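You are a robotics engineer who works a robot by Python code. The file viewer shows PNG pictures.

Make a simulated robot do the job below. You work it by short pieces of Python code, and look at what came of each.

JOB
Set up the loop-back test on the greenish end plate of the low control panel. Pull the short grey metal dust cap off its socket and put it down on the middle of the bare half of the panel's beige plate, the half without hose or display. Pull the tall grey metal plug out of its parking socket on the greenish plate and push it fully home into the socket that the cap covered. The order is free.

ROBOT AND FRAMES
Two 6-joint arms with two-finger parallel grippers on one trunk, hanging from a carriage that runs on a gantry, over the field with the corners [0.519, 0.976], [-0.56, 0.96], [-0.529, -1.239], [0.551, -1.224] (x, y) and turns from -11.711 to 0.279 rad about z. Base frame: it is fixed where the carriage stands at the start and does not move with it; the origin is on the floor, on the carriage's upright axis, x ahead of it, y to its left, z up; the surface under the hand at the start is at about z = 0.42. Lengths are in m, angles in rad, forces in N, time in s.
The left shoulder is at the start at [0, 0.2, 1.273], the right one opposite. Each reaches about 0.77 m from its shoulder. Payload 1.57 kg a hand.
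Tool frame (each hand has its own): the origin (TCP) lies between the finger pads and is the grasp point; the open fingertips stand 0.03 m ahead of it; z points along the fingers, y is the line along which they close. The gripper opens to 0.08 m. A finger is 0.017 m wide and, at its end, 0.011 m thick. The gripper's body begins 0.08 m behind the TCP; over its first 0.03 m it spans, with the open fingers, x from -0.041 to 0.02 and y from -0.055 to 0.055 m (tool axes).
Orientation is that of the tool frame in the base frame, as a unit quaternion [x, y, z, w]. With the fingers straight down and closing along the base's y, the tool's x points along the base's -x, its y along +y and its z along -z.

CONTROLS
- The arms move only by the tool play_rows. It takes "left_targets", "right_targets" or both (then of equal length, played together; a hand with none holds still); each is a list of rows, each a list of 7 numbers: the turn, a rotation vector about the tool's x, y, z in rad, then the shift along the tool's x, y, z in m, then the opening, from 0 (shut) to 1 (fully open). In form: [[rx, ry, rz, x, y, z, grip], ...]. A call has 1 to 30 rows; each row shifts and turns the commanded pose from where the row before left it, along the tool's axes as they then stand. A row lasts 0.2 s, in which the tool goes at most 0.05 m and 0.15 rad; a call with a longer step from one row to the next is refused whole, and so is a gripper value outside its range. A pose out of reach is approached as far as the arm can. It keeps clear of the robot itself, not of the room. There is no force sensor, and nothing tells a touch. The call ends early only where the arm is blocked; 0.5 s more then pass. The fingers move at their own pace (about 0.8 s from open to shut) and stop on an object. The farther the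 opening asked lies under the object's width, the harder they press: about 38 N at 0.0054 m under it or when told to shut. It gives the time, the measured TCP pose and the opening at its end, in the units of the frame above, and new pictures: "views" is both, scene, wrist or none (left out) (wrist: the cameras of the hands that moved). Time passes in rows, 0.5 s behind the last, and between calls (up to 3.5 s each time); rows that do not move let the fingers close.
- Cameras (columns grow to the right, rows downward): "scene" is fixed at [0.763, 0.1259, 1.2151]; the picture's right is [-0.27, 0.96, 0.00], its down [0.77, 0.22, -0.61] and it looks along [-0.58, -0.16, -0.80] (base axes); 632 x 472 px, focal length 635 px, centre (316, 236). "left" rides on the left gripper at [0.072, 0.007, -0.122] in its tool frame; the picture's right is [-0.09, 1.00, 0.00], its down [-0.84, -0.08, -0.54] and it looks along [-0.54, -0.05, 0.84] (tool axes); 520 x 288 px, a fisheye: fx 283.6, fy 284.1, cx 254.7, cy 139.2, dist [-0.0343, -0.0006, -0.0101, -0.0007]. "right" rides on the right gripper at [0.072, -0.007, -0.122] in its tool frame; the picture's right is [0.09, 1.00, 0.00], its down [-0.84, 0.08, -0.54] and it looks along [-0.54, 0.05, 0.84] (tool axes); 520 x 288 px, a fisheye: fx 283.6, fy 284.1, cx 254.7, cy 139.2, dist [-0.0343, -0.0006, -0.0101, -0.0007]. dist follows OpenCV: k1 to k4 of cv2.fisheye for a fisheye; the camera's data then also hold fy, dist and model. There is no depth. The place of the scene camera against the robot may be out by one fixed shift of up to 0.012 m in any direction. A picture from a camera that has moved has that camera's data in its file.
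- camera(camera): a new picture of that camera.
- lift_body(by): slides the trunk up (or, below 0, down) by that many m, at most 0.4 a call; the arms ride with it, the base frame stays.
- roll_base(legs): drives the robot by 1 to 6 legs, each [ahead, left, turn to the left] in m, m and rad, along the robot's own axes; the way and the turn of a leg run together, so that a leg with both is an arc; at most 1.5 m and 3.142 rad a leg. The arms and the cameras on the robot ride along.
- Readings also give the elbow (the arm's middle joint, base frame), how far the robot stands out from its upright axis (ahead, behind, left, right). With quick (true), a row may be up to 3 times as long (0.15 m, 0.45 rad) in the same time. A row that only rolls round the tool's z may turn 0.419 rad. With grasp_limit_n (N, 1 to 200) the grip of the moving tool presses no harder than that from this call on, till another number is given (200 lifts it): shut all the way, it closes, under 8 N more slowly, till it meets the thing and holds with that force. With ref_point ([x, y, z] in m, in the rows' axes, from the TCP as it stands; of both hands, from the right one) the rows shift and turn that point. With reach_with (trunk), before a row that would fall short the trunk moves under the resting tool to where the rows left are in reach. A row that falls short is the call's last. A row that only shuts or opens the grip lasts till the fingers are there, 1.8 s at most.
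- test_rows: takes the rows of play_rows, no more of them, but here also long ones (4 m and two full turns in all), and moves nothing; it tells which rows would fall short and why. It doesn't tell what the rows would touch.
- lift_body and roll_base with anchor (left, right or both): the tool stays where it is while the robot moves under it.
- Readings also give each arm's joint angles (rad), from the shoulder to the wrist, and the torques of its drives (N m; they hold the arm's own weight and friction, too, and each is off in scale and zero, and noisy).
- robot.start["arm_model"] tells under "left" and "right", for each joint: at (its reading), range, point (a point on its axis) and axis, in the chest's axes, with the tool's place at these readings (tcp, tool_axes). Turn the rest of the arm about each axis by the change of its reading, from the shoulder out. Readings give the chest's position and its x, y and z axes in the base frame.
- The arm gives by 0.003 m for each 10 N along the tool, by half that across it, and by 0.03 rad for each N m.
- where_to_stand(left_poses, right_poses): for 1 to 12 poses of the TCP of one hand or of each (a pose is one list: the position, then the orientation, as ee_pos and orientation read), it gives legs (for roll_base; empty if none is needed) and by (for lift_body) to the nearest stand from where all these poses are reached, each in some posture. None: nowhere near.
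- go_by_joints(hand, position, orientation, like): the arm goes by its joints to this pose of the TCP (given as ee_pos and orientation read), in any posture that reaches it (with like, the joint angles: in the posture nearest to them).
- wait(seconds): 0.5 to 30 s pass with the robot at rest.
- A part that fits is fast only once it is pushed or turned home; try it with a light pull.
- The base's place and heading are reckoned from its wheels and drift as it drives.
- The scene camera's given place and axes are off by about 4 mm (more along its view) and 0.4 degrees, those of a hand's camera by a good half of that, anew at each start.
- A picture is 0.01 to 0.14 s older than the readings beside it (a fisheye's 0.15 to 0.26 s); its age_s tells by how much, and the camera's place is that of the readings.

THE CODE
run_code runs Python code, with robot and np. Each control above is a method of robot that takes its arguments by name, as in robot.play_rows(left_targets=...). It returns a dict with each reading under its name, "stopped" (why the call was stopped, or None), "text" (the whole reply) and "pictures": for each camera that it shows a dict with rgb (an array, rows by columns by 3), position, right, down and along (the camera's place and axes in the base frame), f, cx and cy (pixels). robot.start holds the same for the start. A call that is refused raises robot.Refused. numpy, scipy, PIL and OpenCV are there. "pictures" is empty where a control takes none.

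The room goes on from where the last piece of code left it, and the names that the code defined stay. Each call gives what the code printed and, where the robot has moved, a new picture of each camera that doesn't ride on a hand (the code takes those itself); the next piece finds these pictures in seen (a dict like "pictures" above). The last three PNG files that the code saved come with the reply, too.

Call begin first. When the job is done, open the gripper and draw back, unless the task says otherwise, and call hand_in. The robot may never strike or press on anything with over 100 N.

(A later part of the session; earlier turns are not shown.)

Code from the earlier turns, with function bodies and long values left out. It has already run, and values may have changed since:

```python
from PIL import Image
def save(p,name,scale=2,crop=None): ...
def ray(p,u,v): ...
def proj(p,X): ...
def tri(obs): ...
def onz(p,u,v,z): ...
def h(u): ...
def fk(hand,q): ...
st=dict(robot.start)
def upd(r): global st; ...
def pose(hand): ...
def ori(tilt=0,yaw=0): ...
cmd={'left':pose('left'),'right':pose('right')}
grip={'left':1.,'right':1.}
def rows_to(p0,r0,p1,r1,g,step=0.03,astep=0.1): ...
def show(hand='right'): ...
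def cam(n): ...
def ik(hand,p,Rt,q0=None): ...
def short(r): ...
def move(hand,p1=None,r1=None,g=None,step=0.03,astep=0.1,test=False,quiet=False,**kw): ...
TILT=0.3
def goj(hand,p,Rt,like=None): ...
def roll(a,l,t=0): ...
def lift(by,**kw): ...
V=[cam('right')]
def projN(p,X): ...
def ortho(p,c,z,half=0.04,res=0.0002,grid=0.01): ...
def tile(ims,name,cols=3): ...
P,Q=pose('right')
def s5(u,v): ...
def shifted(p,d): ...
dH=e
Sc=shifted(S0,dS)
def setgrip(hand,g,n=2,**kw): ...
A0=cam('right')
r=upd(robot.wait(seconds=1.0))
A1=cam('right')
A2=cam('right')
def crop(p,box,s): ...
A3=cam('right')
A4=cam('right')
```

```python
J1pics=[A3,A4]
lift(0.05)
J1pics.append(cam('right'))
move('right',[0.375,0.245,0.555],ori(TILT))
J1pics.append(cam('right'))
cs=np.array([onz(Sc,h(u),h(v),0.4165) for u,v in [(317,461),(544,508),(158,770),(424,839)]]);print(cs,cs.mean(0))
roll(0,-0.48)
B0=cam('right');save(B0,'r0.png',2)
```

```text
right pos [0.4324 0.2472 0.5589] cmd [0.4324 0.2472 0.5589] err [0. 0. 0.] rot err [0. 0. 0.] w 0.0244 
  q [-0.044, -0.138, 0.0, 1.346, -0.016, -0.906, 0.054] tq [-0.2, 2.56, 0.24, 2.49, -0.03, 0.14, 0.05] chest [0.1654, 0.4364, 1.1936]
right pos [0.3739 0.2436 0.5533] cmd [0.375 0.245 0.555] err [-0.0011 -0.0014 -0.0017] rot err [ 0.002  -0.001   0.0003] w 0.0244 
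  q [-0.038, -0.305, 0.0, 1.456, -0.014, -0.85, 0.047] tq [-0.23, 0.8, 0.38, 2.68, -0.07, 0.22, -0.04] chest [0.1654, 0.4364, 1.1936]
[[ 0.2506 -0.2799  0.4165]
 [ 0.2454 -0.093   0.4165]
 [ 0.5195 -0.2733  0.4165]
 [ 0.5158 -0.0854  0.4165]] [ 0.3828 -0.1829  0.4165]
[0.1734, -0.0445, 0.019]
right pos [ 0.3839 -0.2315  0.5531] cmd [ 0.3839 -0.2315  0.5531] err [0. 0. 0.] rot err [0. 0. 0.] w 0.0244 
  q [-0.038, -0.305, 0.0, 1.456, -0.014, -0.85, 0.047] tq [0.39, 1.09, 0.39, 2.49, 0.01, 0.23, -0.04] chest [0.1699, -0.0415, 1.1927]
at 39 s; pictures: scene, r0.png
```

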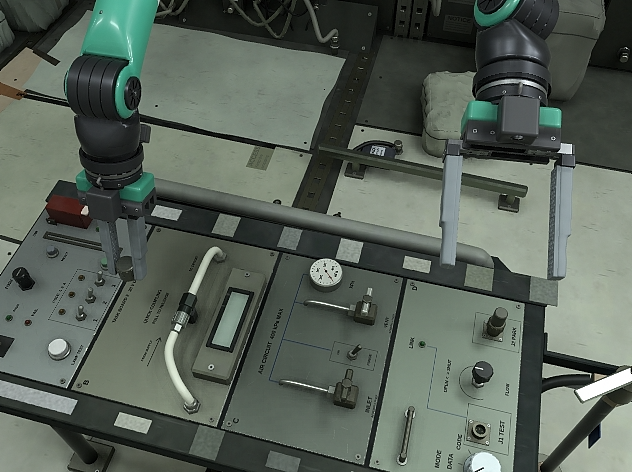

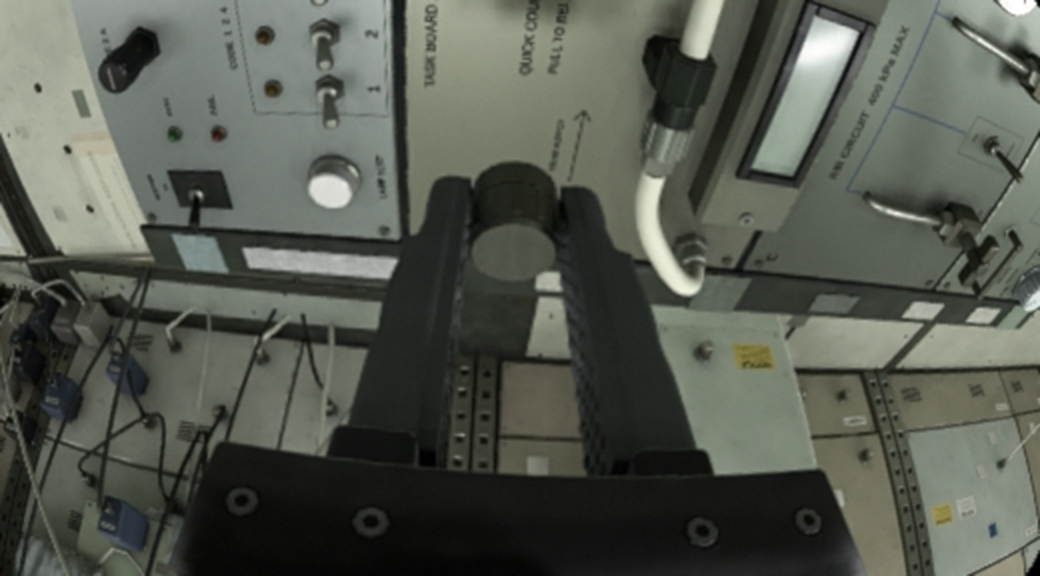

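```python
ZP=0.4165
Q_=pose('right')[1]
dH_tool=Q.inv().apply(dH)
def hc(p): return shifted(p,pose('right')[1].apply(dH_tool))
Bc=hc(B0)
for nm,a,b in [('arrow',(321,677),(585,111)),('B3',(424,839),(728,260)),('Ascr',(126,762),(385,231)),('C3',(458,847),(758,264))]:
    X=onz(Sc,h(a[0]),h(a[1]),ZP);Y=onz(Bc,h(b[0]),h(b[1]),ZP);print(nm,X,Y,Y-X)
ey=(cs[1]+cs[3]-cs[0]-cs[2]);ey/=np.linalg.norm(ey)
mid=cs.mean(0)-0.052*ey;print(mid)
tile([ortho(Sc,mid[:2],ZP,half=0.16,res=0.0005,grid=0.05),ortho(Bc,mid[:2],ZP,half=0.16,res=0.0005,grid=0.05)],'o.png',2)
```

```text
arrow [ 0.4261 -0.1976  0.4165] [ 0.4217 -0.1963  0.4165] [-0.0044  0.0013  0.    ]
B3 [ 0.5158 -0.0854  0.4165] [ 0.5137 -0.0837  0.4165] [-0.002   0.0017  0.    ]
Ascr [ 0.5202 -0.2967  0.4165] [ 0.5176 -0.2967  0.4165] [-0.0026  0.      0.    ]
C3 [ 0.5148 -0.0625  0.4165] [ 0.5142 -0.0608  0.4165] [-0.0006  0.0017  0.    ]
[ 0.3841 -0.2349  0.4165]
at 39 s; pictures: o.png
```

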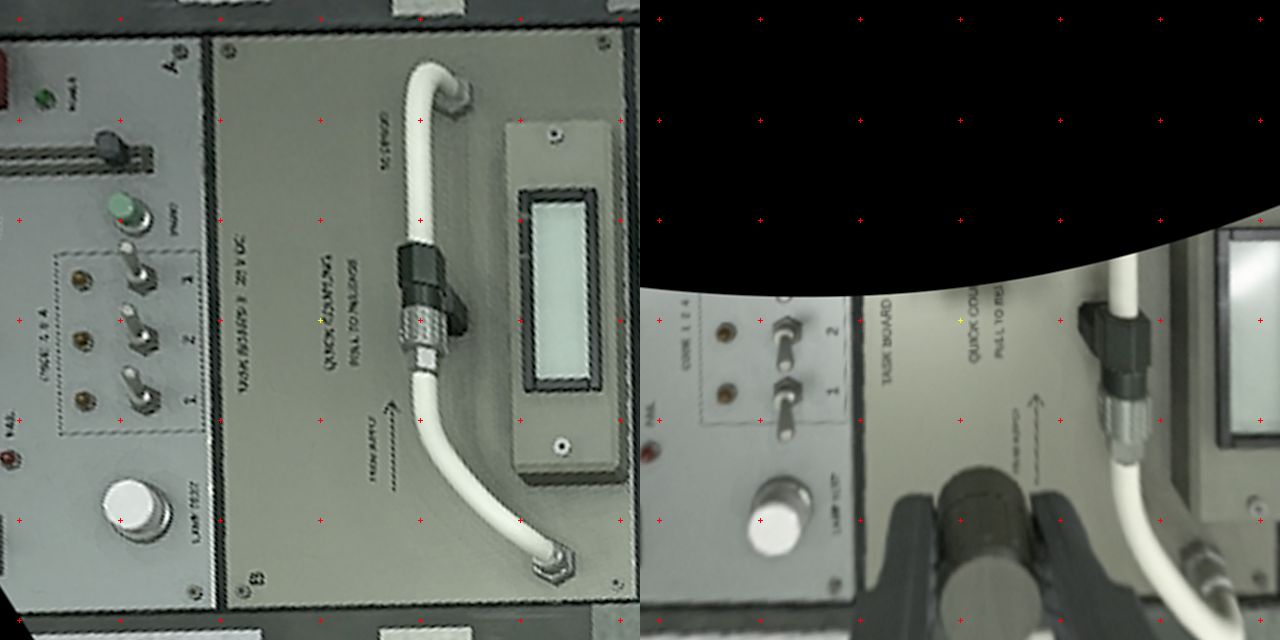

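```python
lift(-0.045)
Rp=ori(TILT,0.019)
move('right',[0.375,-0.2335,0.49],Rp,step=0.01,quiet=True)
move('right',[0.375,-0.2335,0.460],Rp,step=0.008)
B=[cam('right')]
move('right',[0.375,-0.2335,0.455],Rp,step=0.003)
B.append(cam('right'))
move('right',[0.375,-0.2335,0.452],Rp,step=0.002)
B.append(cam('right'))
tile([crop(a,(215,15,300,160),6) for a in B],'r0.png')
save(cam('scene'),'s.png',8,(80,270,200,370))
```

```text
right pos [ 0.3817 -0.2329  0.5071] cmd [ 0.3817 -0.2329  0.5071] err [0. 0. 0.] rot err [0. 0. 0.] w 0.0244 
  q [-0.038, -0.304, 0.0, 1.449, -0.014, -0.845, 0.047] tq [-0.27, 1.24, 0.16, 2.18, -0.03, 0.29, 0.02] chest [0.1707, -0.042, 1.1496]
right pos [ 0.3764 -0.2327  0.4593] cmd [ 0.375  -0.2335  0.46  ] err [ 0.0014  0.0008 -0.0007] rot err [ 0.001  -0.001   0.0014] w 0.0244 
  q [-0.035, -0.208, 0.0, 1.112, -0.017, -0.604, 0.049] tq [-0.56, 2.05, 0.25, 1.68, -0.08, 0.32, 0.06] chest [0.1706, -0.042, 1.1495]
right pos [ 0.3768 -0.2324  0.4553] cmd [ 0.375  -0.2335  0.455 ] err [0.0018 0.0011 0.0003] rot err [-0.001  -0.0011  0.0011] w 0.0244 
  q [-0.037, -0.188, 0.0, 1.066, -0.019, -0.578, 0.052] tq [0.08, 1.91, 0.02, 1.73, -0.05, 0.27, -0.02] chest [0.1707, -0.042, 1.1495]
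right pos [ 0.3768 -0.2329  0.4532] cmd [ 0.375  -0.2335  0.452 ] err [0.0018 0.0006 0.0012] rot err [-0.0007  0.0009 -0.0009] w 0.0244 
  q [-0.037, -0.182, 0.0, 1.047, -0.019, -0.565, 0.052] tq [-0.28, 1.97, 0.3, 1.7, -0.07, 0.31, 0.04] chest [0.1707, -0.042, 1.1495]
at 44 s; pictures: scene, r0.png, s.png
```

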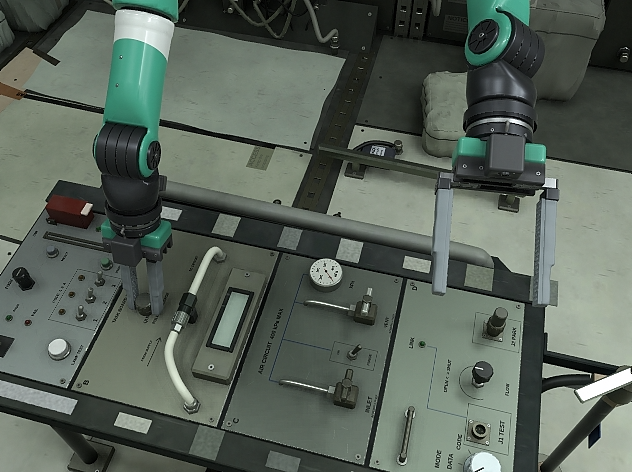

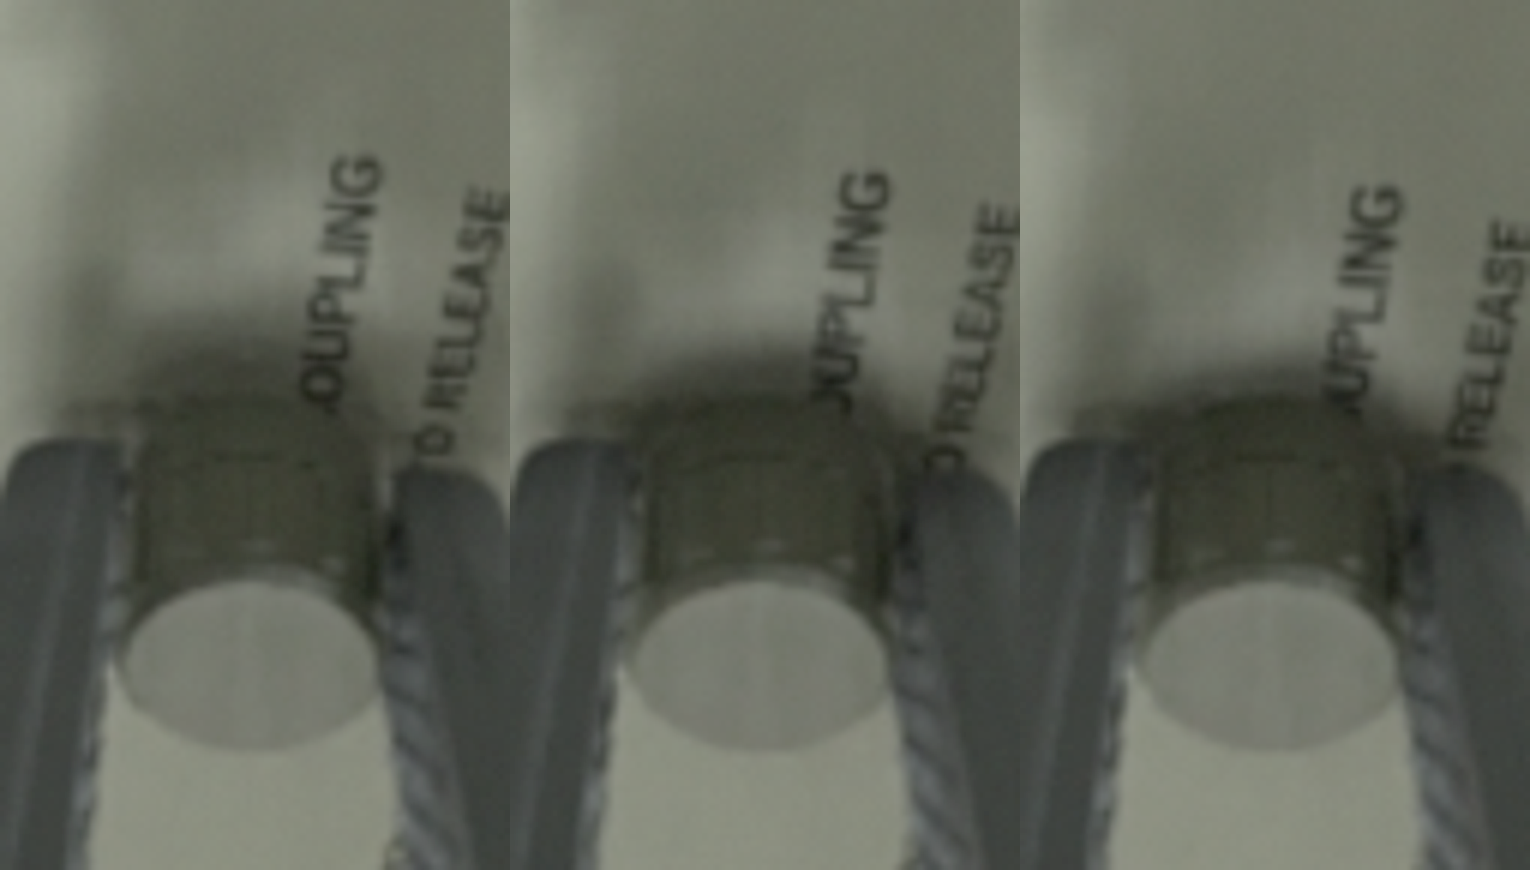

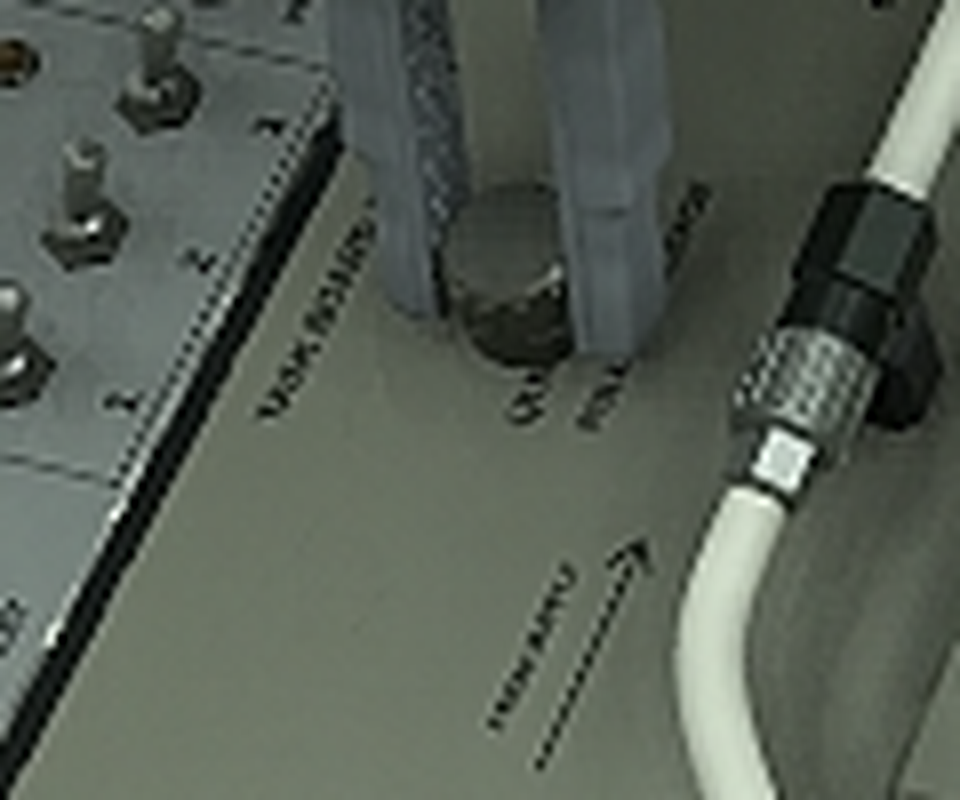

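```python
B=[]
for z in [0.450,0.4485,0.447]:
    move('right',[0.375,-0.2335,z],Rp,step=0.002)
    B.append(cam('right'))
tile([crop(a,(215,15,300,160),6) for a in B],'r0.png')
```

```text
right pos [ 0.3775 -0.2328  0.4517] cmd [ 0.375  -0.2335  0.45  ] err [0.0025 0.0007 0.0017] rot err [ 0.003  -0.001   0.0017] w 0.0244 
  q [-0.037, -0.176, 0.0, 1.033, -0.017, -0.555, 0.051] tq [0.04, 1.66, 0.42, 1.37, 0.02, 0.25, 0.0] chest [0.1706, -0.042, 1.1496]
right pos [ 0.3775 -0.2328  0.4516] cmd [ 0.375  -0.2335  0.4485] err [0.0025 0.0007 0.0031] rot err [ 0.0049 -0.001   0.002 ] w 0.0244 
  q [-0.035, -0.176, 0.0, 1.031, -0.014, -0.553, 0.047] tq [0.24, 1.07, 0.12, 1.23, 0.03, -0.04, -0.01] chest [0.1706, -0.0421, 1.1497]
right pos [ 0.3775 -0.2329  0.4515] cmd [ 0.375  -0.2335  0.447 ] err [0.0025 0.0006 0.0045] rot err [ 0.0036 -0.003  -0.0023] w 0.0244 
  q [-0.033, -0.175, 0.0, 1.028, -0.012, -0.552, 0.045] tq [-0.27, 0.47, 0.43, 0.6, -0.13, -0.09, 0.05] chest [0.1705, -0.0422, 1.1497]
at 46 s; pictures: scene, r0.png
```

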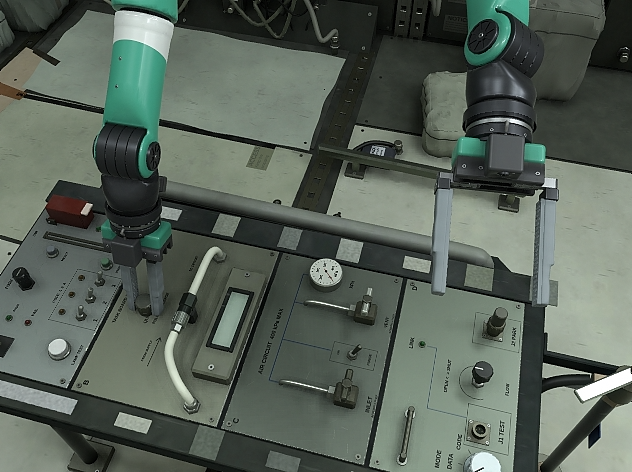

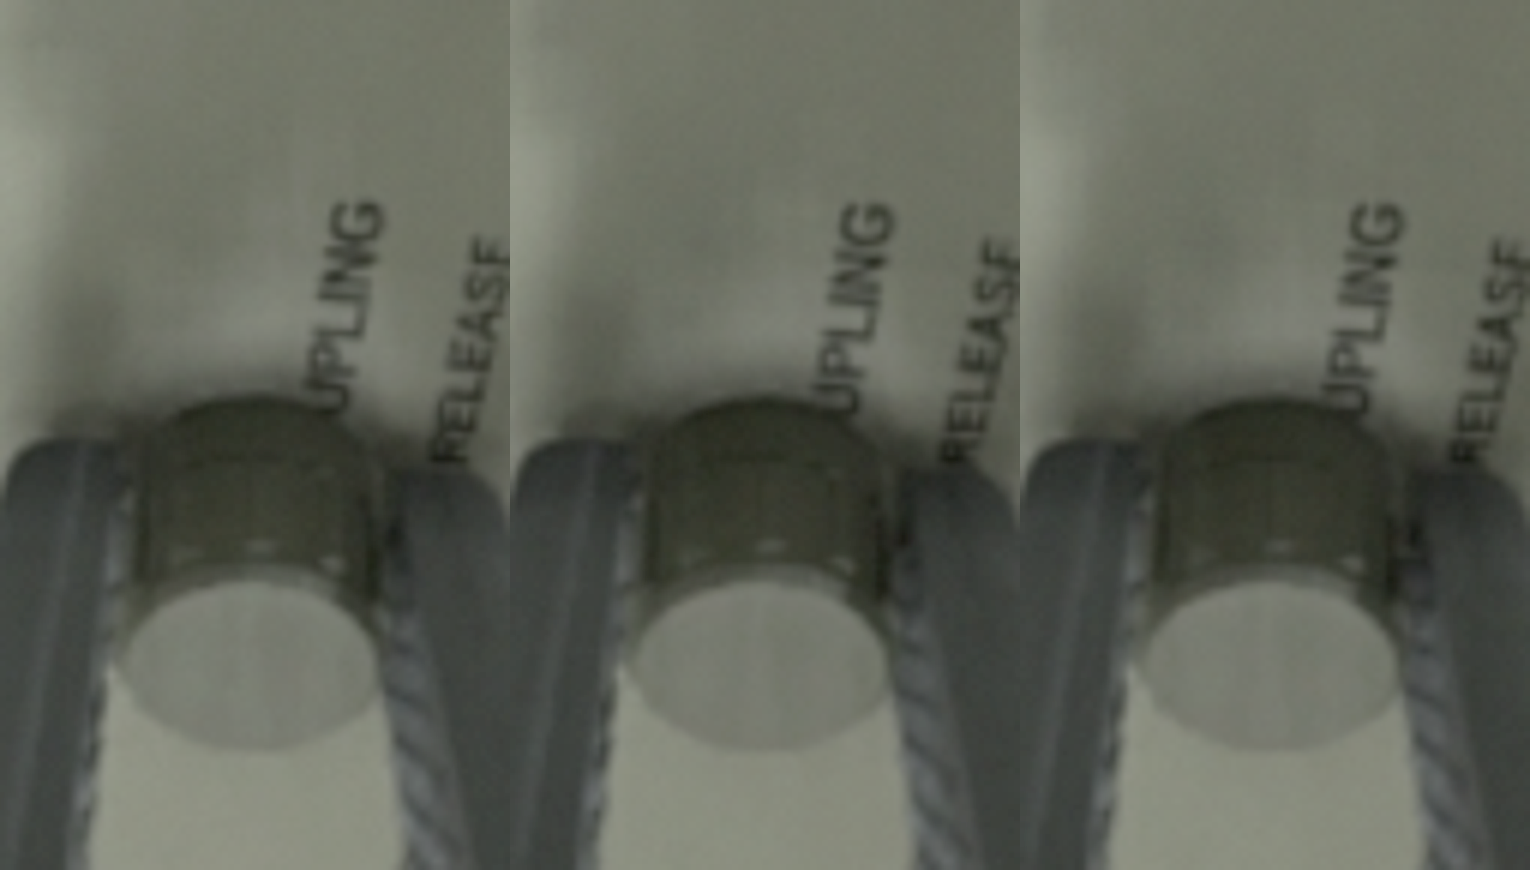

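```python
move('right',[0.3755,-0.2335,0.4497],Rp,step=0.002)
setgrip('right',0.36)
setgrip('right',0.55)
B=[cam('right')]
move('right',[0.3755,-0.2335,0.50],Rp,step=0.01)
B.append(cam('right'))
lift(0.05)
move('right',[0.33,-0.2335,0.555],Rp)
B.append(cam('right'));save(B[-1],'r1.png',2)
tile([crop(a,(215,15,300,160),6) for a in B],'r0.png')
```

```text
right pos [ 0.3776 -0.2328  0.4515] cmd [ 0.3755 -0.2335  0.4497] err [0.0021 0.0007 0.0018] rot err [ 0.0036 -0.003  -0.0023] w 0.0244 
  q [-0.035, -0.176, 0.0, 1.031, -0.016, -0.555, 0.049] tq [-0.65, 1.93, 0.15, 1.02, -0.09, 0.1, 0.05] chest [0.1705, -0.0422, 1.1494]
right pos [ 0.3773 -0.2318  0.4509] cmd [ 0.3755 -0.2335  0.4497] err [0.0018 0.0017 0.0012] rot err [0.0007 0.0009 0.0033] w 0.0286 
  q [-0.038, -0.173, 0.0, 1.028, -0.023, -0.555, 0.058] tq [-0.65, 1.54, 0.14, 1.33, 0.02, 0.21, -0.07] chest [0.1707, -0.0421, 1.1495]
right pos [ 0.3771 -0.2315  0.4509] cmd [ 0.3755 -0.2335  0.4497] err [0.0016 0.002  0.0012] rot err [ 0.0013 -0.001  -0.0006] w 0.0441 
  q [-0.038, -0.173, 0.0, 1.028, -0.023, -0.557, 0.058] tq [0.36, 1.28, 0.26, 1.64, -0.12, 0.15, 0.01] chest [0.1706, -0.0419, 1.1496]
right pos [ 0.3763 -0.2311  0.5002] cmd [ 0.3755 -0.2335  0.5   ] err [0.0008 0.0024 0.0002] rot err [-0.0007 -0.001  -0.0009] w 0.0446 
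  q [-0.044, -0.307, 0.0, 1.414, -0.019, -0.806, 0.056] tq [-0.61, 0.44, 0.41, 2.37, -0.05, 0.14, 0.06] chest [0.1707, -0.042, 1.1495]
right pos [ 0.3773 -0.2318  0.5502] cmd [ 0.3773 -0.2318  0.5502] err [0. 0. 0.] rot err [0. 0. 0.] w 0.0446 
  q [-0.044, -0.311, 0.0, 1.428, -0.019, -0.817, 0.056] tq [-0.37, 0.59, 0.2, 2.57, -0.05, 0.13, 0.02] chest [0.17, -0.0427, 1.197]
right pos [ 0.3273 -0.2318  0.5546] cmd [ 0.33   -0.2335  0.555 ] err [-0.0027  0.0017 -0.0004] rot err [-0.0007 -0.003  -0.0009] w 0.0446 
  q [-0.075, -0.459, 0.0, 1.534, -0.033, -0.773, 0.096] tq [-0.1, -1.15, 0.15, 2.3, 0.02, 0.19, -0.01] chest [0.17, -0.0427, 1.197]
at 52 s; pictures: scene, r1.png, r0.png
```

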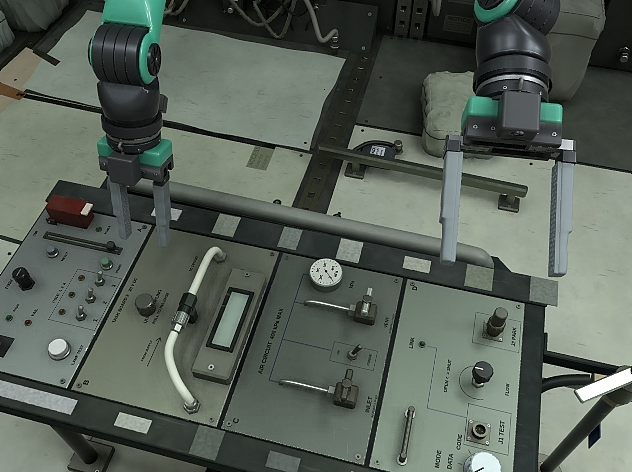

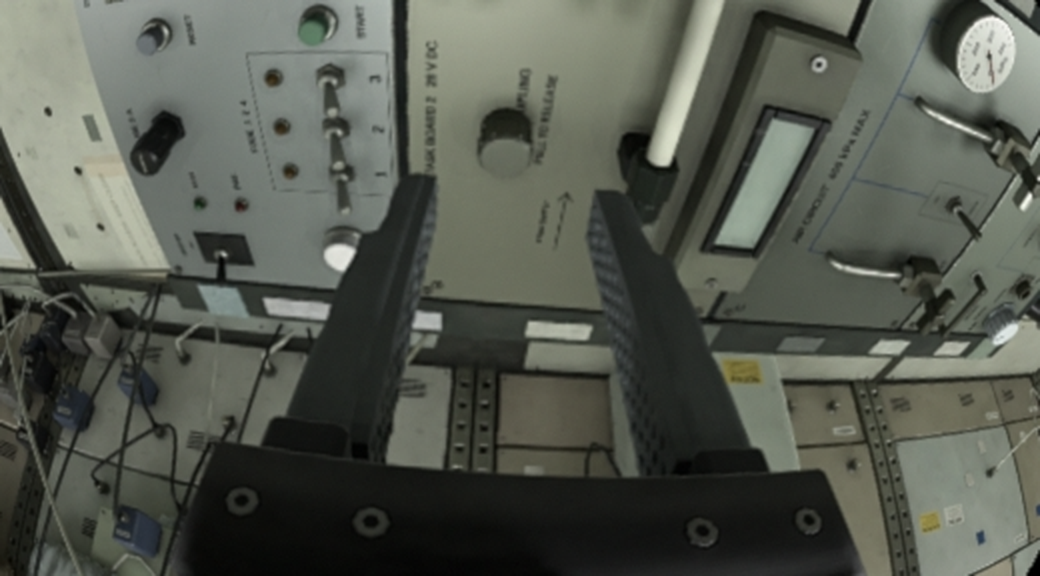

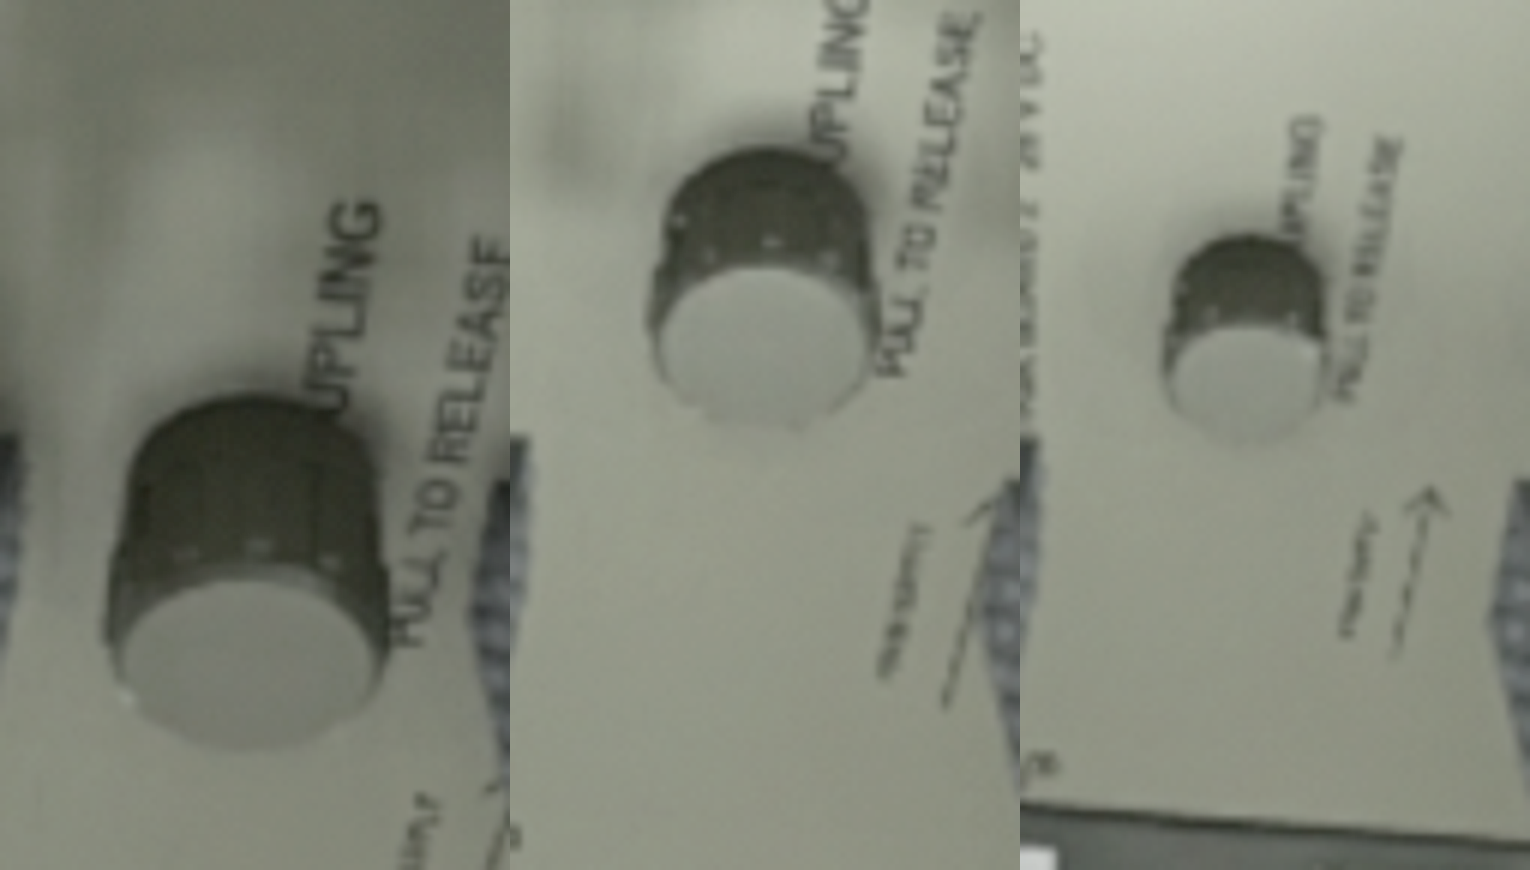

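```python
r=upd(robot.roll_base(legs=[[0,0,-0.019],[-0.01,0.49,0]]))
for hd in cmd: cmd[hd]=pose(hd)
print(st['robot x, y, heading']);show()
C0=cam('right');save(C0,'r0.png',2)
```

```text
[0.1587, 0.4508, 0.011]
right pos [0.3128 0.2615 0.5535] cmd [0.3128 0.2615 0.5535] err [0. 0. 0.] rot err [0. 0. 0.] w 0.0446 
  q [-0.077, -0.459, 0.0, 1.532, -0.033, -0.773, 0.098] tq [0.18, -0.96, 0.01, 1.95, 0.06, 0.22, -0.02] chest [0.1577, 0.4526, 1.1978]
at 56 s; pictures: scene, r0.png
```

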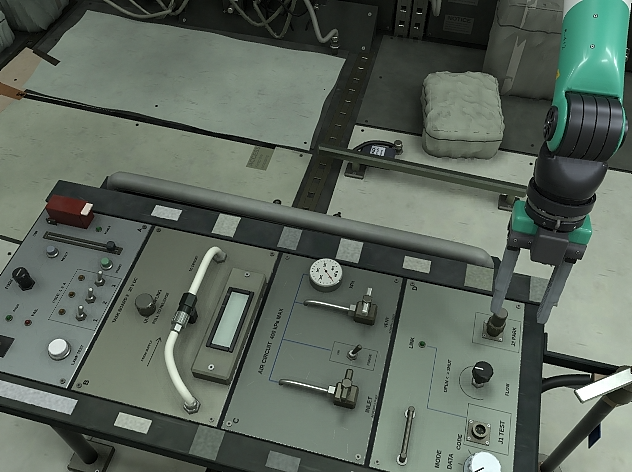

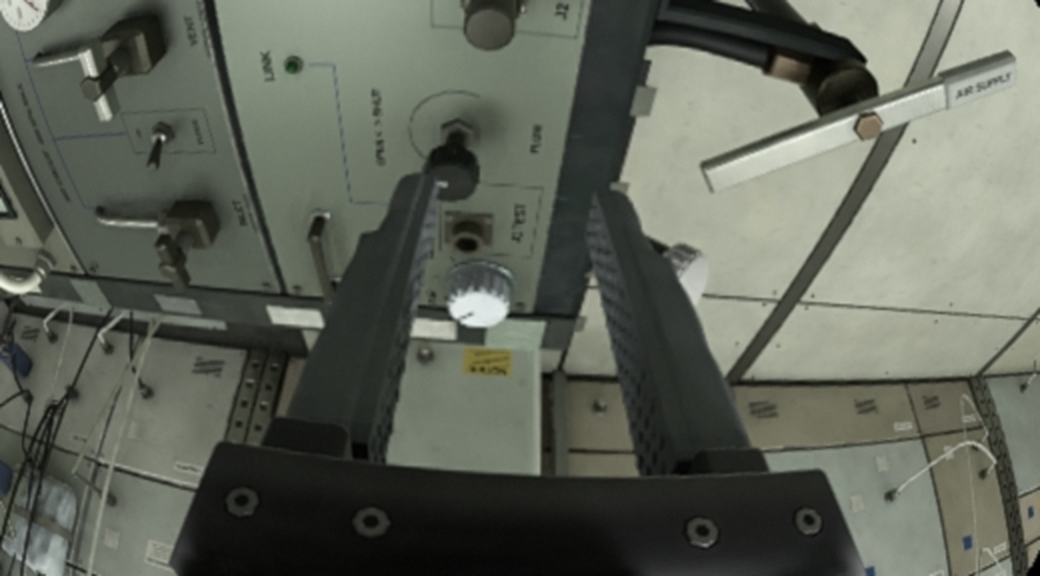

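```python
R0_=ori(TILT,0.0)
move('right',[0.43,0.248,0.555],R0_,g=0.6)
lift(-0.05)
move('right',[0.455,0.248,0.497],R0_,step=0.01)
C1=hc(cam('right'))
move('right',[0.43,0.248,0.525],R0_,step=0.02,quiet=True)
move('right',[0.28,0.249,0.525],R0_)
C2=hc(cam('right'));save(C2,'r1.png',2)
tile([ortho(C1,[0.44,0.247],0.429,half=0.02,res=0.00007,grid=0.01),ortho(shifted(A4,dH),[0.44,0.247],0.429,half=0.02,res=0.00007,grid=0.01)],'o.png',2)
```

```text
right pos [0.4281 0.2489 0.5562] cmd [0.43  0.248 0.555] err [-0.0019  0.0009  0.0012] rot err [0.     0.0009 0.    ] w 0.0486 
  q [0.035, -0.12, 0.0, 1.297, 0.012, -0.876, -0.031] tq [-0.71, 3.17, 0.26, 2.3, -0.06, 0.19, 0.07] chest [0.1565, 0.4533, 1.1977]
right pos [0.4287 0.2491 0.5071] cmd [0.4287 0.2491 0.5071] err [0. 0. 0.] rot err [0. 0. 0.] w 0.0486 
  q [0.035, -0.117, 0.0, 1.286, 0.01, -0.867, -0.03] tq [0.03, 3.48, 0.15, 2.12, 0.03, 0.29, 0.01] chest [0.157, 0.4543, 1.1485]
right pos [0.4543 0.2478 0.4971] cmd [0.455 0.248 0.497] err [-0.0007 -0.0002  0.0001] rot err [-0.0003 -0.001   0.002 ] w 0.0486 
  q [0.038, -0.005, 0.0, 1.115, 0.014, -0.808, -0.035] tq [0.13, 4.22, 0.56, 2.1, -0.06, 0.31, 0.0] chest [0.157, 0.4543, 1.1485]
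right pos [0.2801 0.2526 0.5237] cmd [0.28  0.249 0.525] err [ 0.0001  0.0036 -0.0013] rot err [ 0.    -0.001  0.   ] w 0.0486 
  q [0.031, -0.586, 0.0, 1.672, 0.01, -0.785, -0.026] tq [-0.65, -2.17, 0.39, 2.26, -0.03, 0.27, 0.04] chest [0.157, 0.4542, 1.1485]
at 62 s; pictures: scene, r1.png, o.png
```

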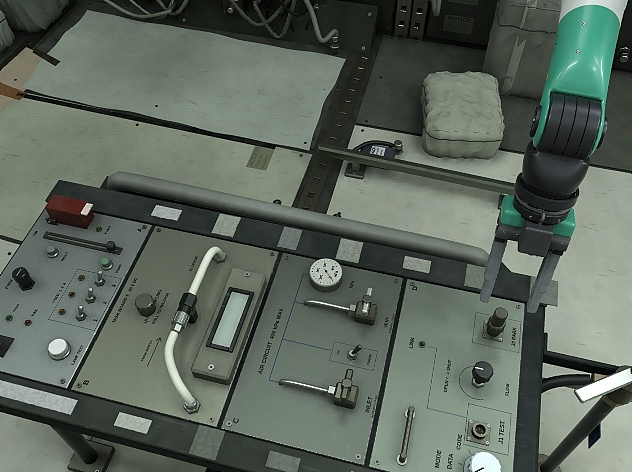

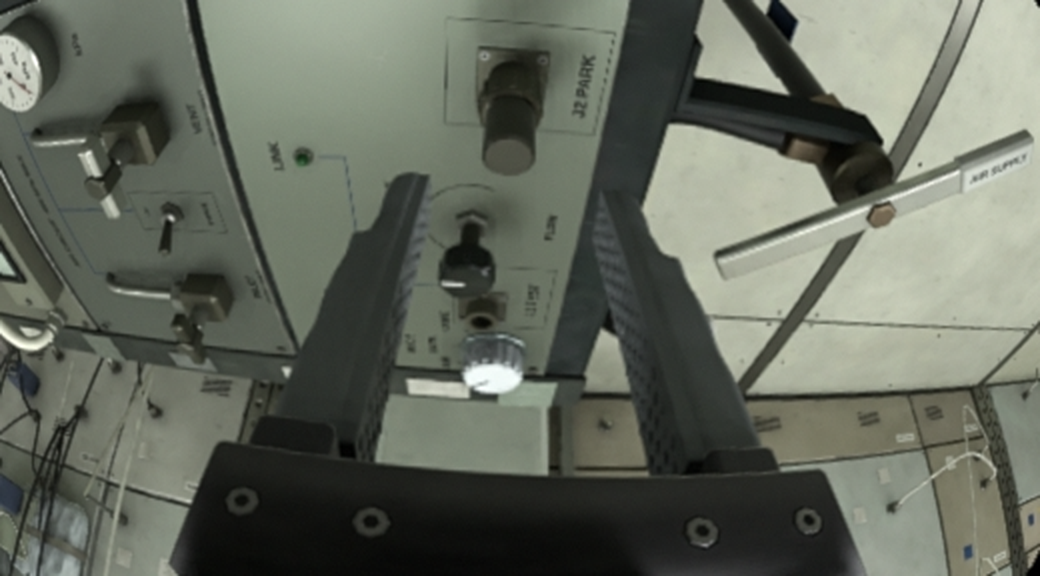

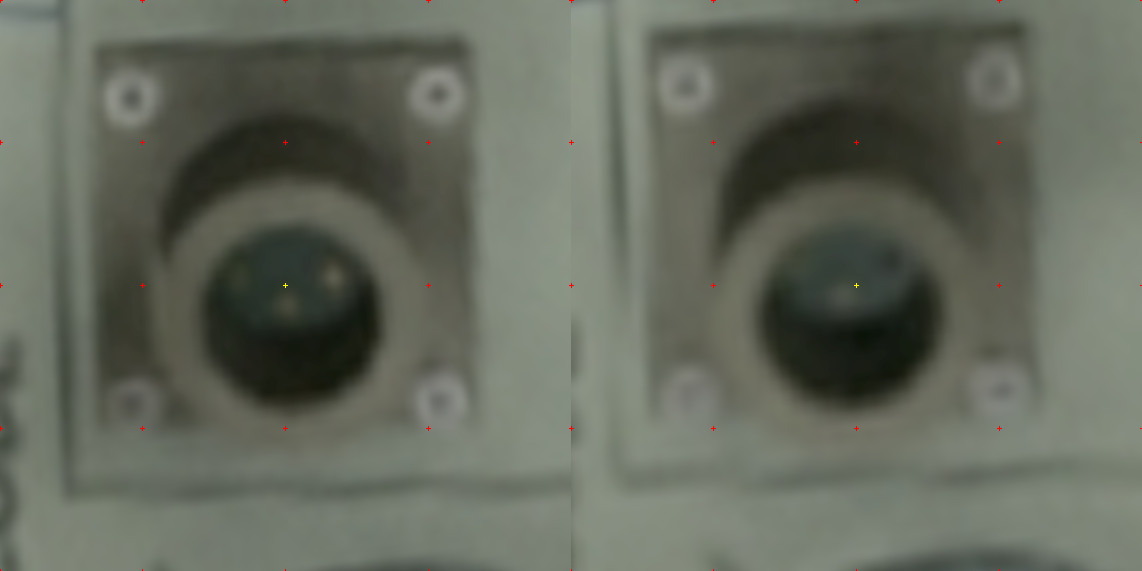

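```python
print(tri([(C2,h(509),h(153)),(Sc,*s5(506,165))]))
print(onz(C2,h(488),h(57),0.4195),onz(C2,h(540),h(61),0.4195))
tile([ortho(C2,[0.2887,0.249],z,half=0.025,res=0.0001,grid=0.01) for z in (0.4195,0.443,0.4676)]+[ortho(Sc,[0.2887,0.249],z,half=0.025,res=0.0001,grid=0.01) for z in (0.4195,0.443,0.4676)],'o.png',3)
```

```text
(array([0.2894, 0.2488, 0.4686]), [0.0008, 0.0008])
[0.2801 0.2393 0.4195] [0.2797 0.2595 0.4195]
at 62 s; pictures: o.png
```

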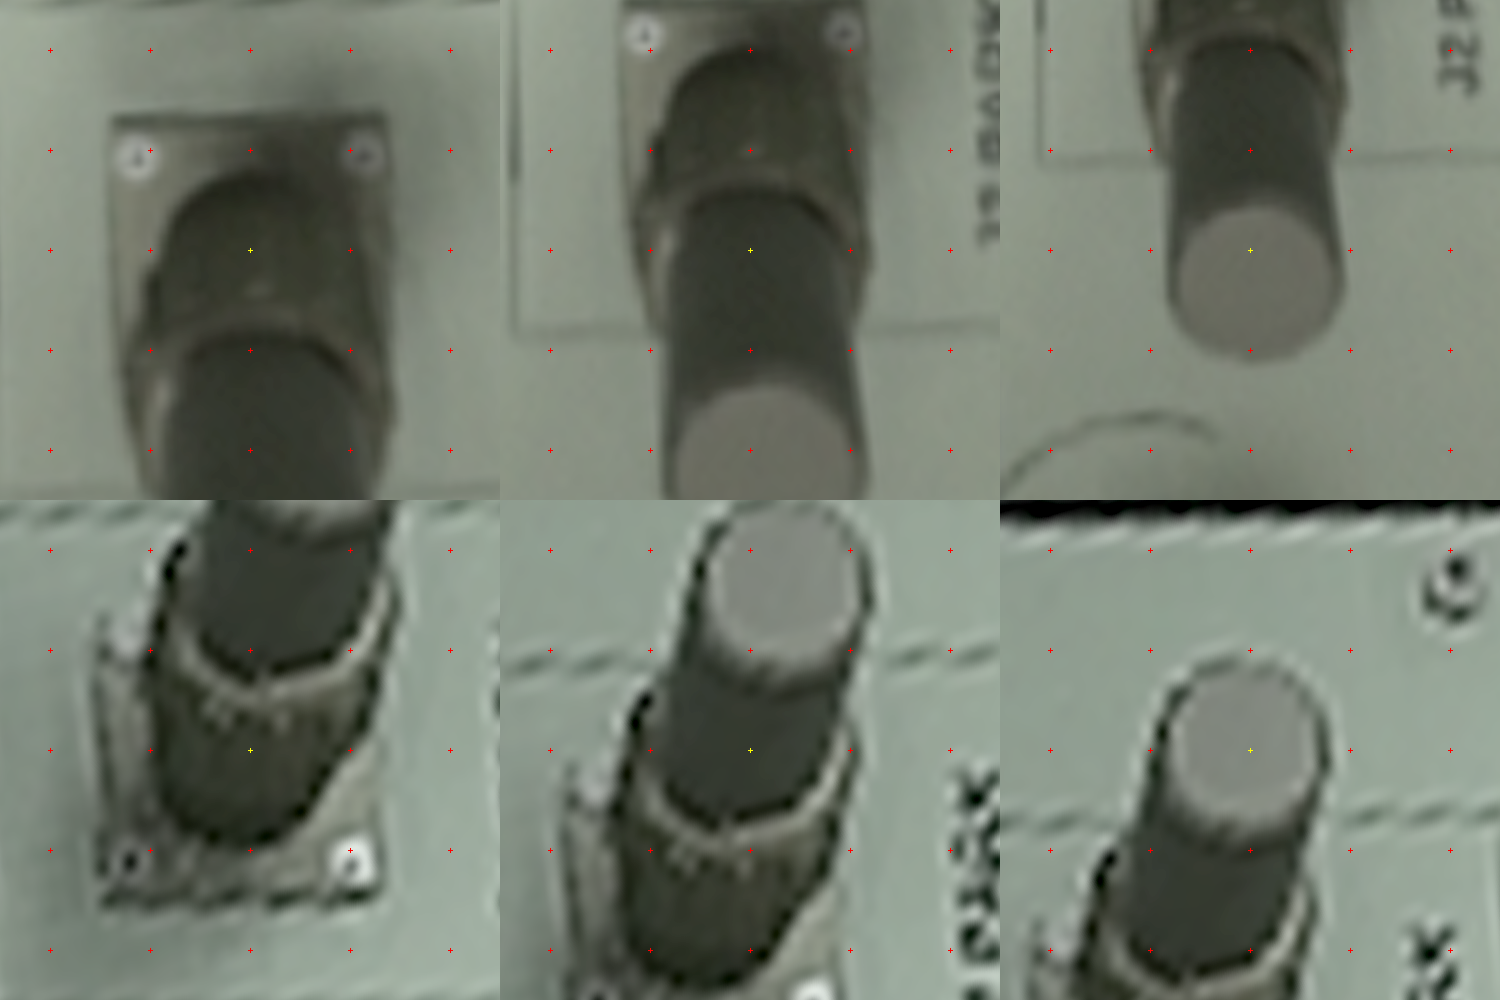

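```python
def goto(p,Rt=None,step=0.005,tol=0.0005,n=3):
    p=np.array(p,float)
    move('right',p,Rt,step=step,quiet=True)
    for i in range(n):
        e=p-pose('right')[0]
        if np.abs(e).max()<tol: break
        move('right',cmd['right'][0]+0.8*e,quiet=True)
    show()
move('right',[0.284,0.249,0.50],step=0.008,g=0.5)
goto([0.284,0.249,0.479])
D0=cam('right')
save(D0,'r0.png',5,(160,0,360,180))
save(cam('scene'),'s.png',8,(440,260,560,362))
```

```text
right pos [0.2829 0.2506 0.5   ] cmd [0.284 0.249 0.5  ] err [-0.0011  0.0016  0.    ] rot err [-0.0003 -0.001   0.002 ] w 0.0402 
  q [0.087, -0.525, 0.0, 1.522, 0.038, -0.695, -0.103] tq [0.08, -1.03, 0.28, 1.72, -0.03, 0.34, 0.05] chest [0.157, 0.4543, 1.1485]
right pos [0.2845 0.2502 0.479 ] cmd [0.2843 0.2499 0.4804] err [ 0.0002  0.0003 -0.0014] rot err [-0.0003 -0.001   0.002 ] w 0.0402 
  q [0.084, -0.473, 0.0, 1.388, 0.04, -0.613, -0.101] tq [-0.76, -0.96, 0.05, 1.82, -0.05, 0.24, 0.02] chest [0.157, 0.4542, 1.1485]
at 67 s; pictures: scene, r0.png, s.png
```

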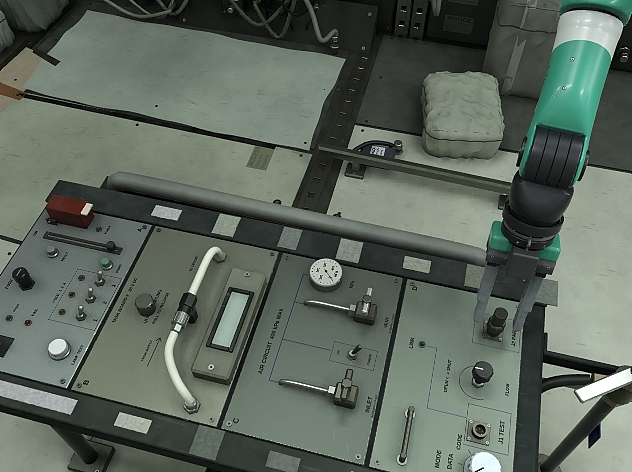

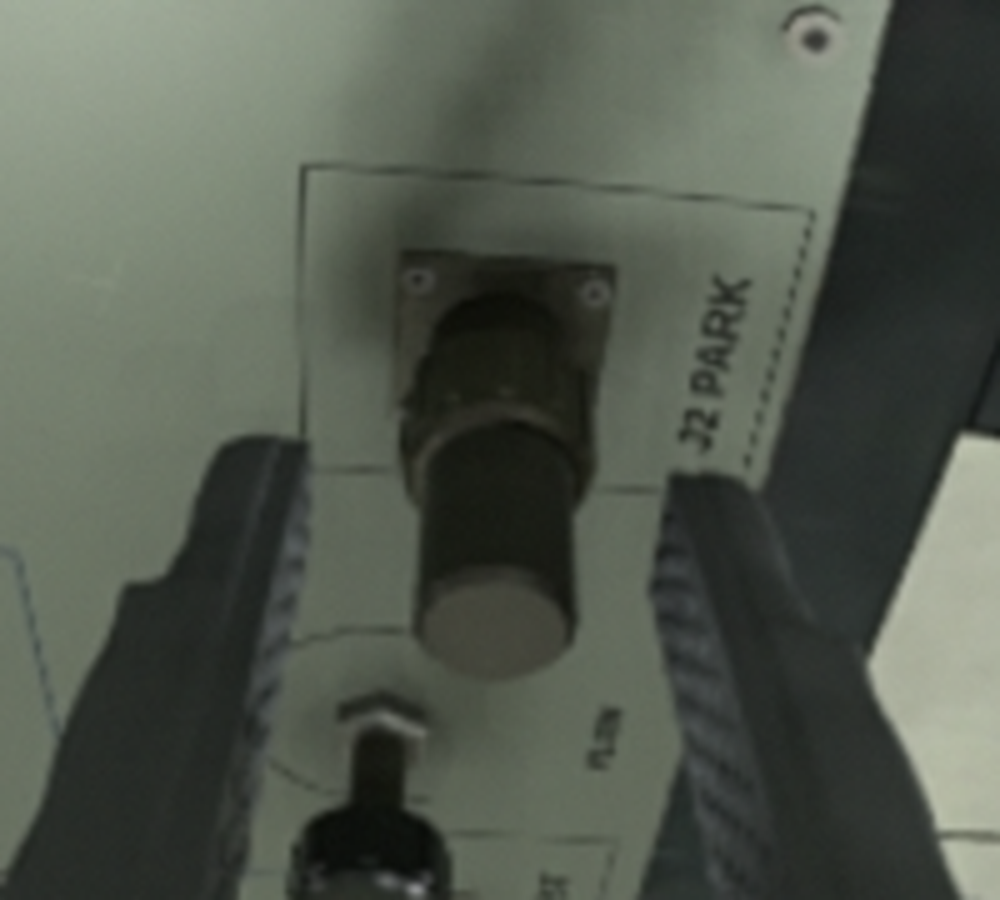

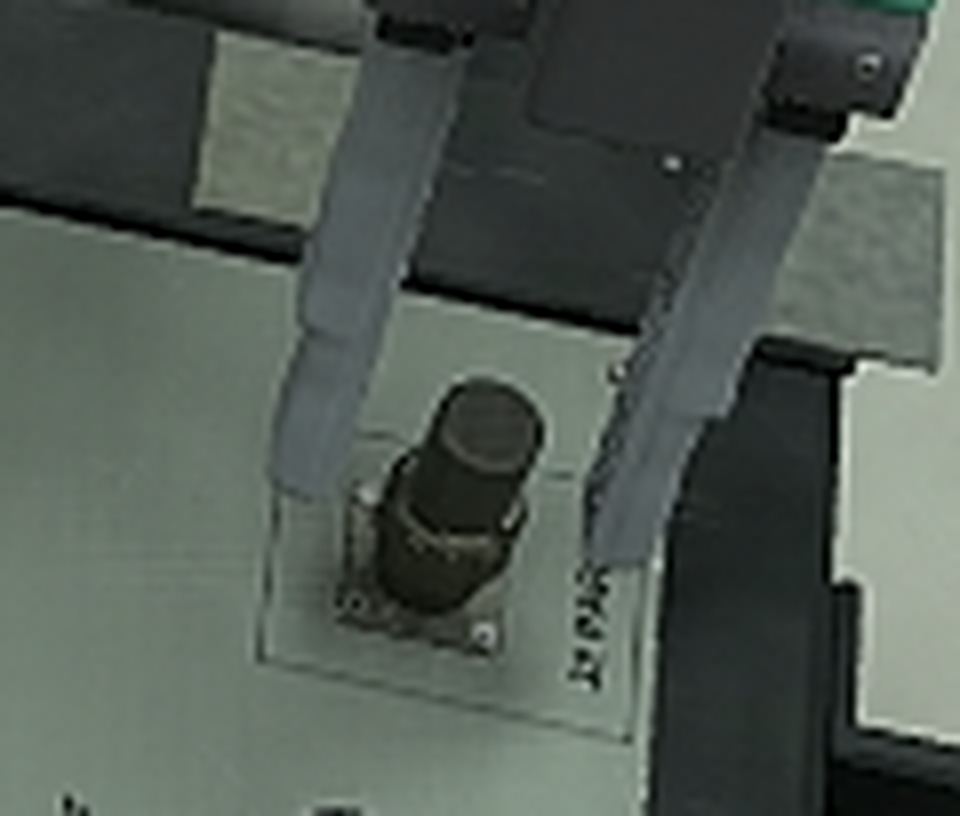

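```python
move('right',cmd['right'][0]+[0.0003,0.0012,-0.0015])
setgrip('right',0.3)
D1=cam('right')
setgrip('right',0.0)
upd(robot.wait(seconds=1.0));show()
D2=cam('right');P_J2=pose('right');cmd_J2=cmd['right'][0].copy();SJ2=cam('scene')
tile([crop(a,(215,35,300,150),6) for a in (D0,D1,D2)],'r0.png')
```

```text
right pos [0.2849 0.2517 0.4791] cmd [0.2846 0.2511 0.4789] err [0.0003 0.0006 0.0002] rot err [-0.0003 -0.001   0.002 ] w 0.0402 
  q [0.063, -0.471, 0.0, 1.388, 0.028, -0.614, -0.072] tq [-0.36, -0.8, 0.06, 1.75, -0.07, 0.17, 0.04] chest [0.157, 0.4542, 1.1485]
right pos [0.2856 0.2504 0.4779] cmd [0.2846 0.2511 0.4789] err [ 0.001  -0.0007 -0.001 ] rot err [-0.0003 -0.001   0.002 ] w 0.0243 
  q [0.061, -0.469, 0.0, 1.382, 0.028, -0.611, -0.072] tq [-0.13, -1.37, 0.16, 2.11, -0.01, 0.26, 0.03] chest [0.157, 0.4543, 1.1485]
right pos [0.2855 0.25   0.478 ] cmd [0.2846 0.2511 0.4789] err [ 0.0009 -0.0011 -0.0009] rot err [-0.0003 -0.001   0.002 ] w 0.0207 
  q [0.061, -0.469, 0.0, 1.382, 0.026, -0.611, -0.07] tq [-0.36, -1.59, 0.25, 1.83, 0.07, 0.22, 0.04] chest [0.157, 0.4541, 1.1485]
right pos [0.2855 0.25   0.478 ] cmd [0.2846 0.2511 0.4789] err [ 0.0009 -0.0011 -0.0009] rot err [-0.0003 -0.001   0.002 ] w 0.0207 
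  q [0.061, -0.469, 0.0, 1.382, 0.026, -0.611, -0.07] tq [-0.43, -1.57, 0.28, 1.62, 0.08, 0.22, 0.01] chest [0.157, 0.4541, 1.1485]
at 71 s; pictures: scene, r0.png
```

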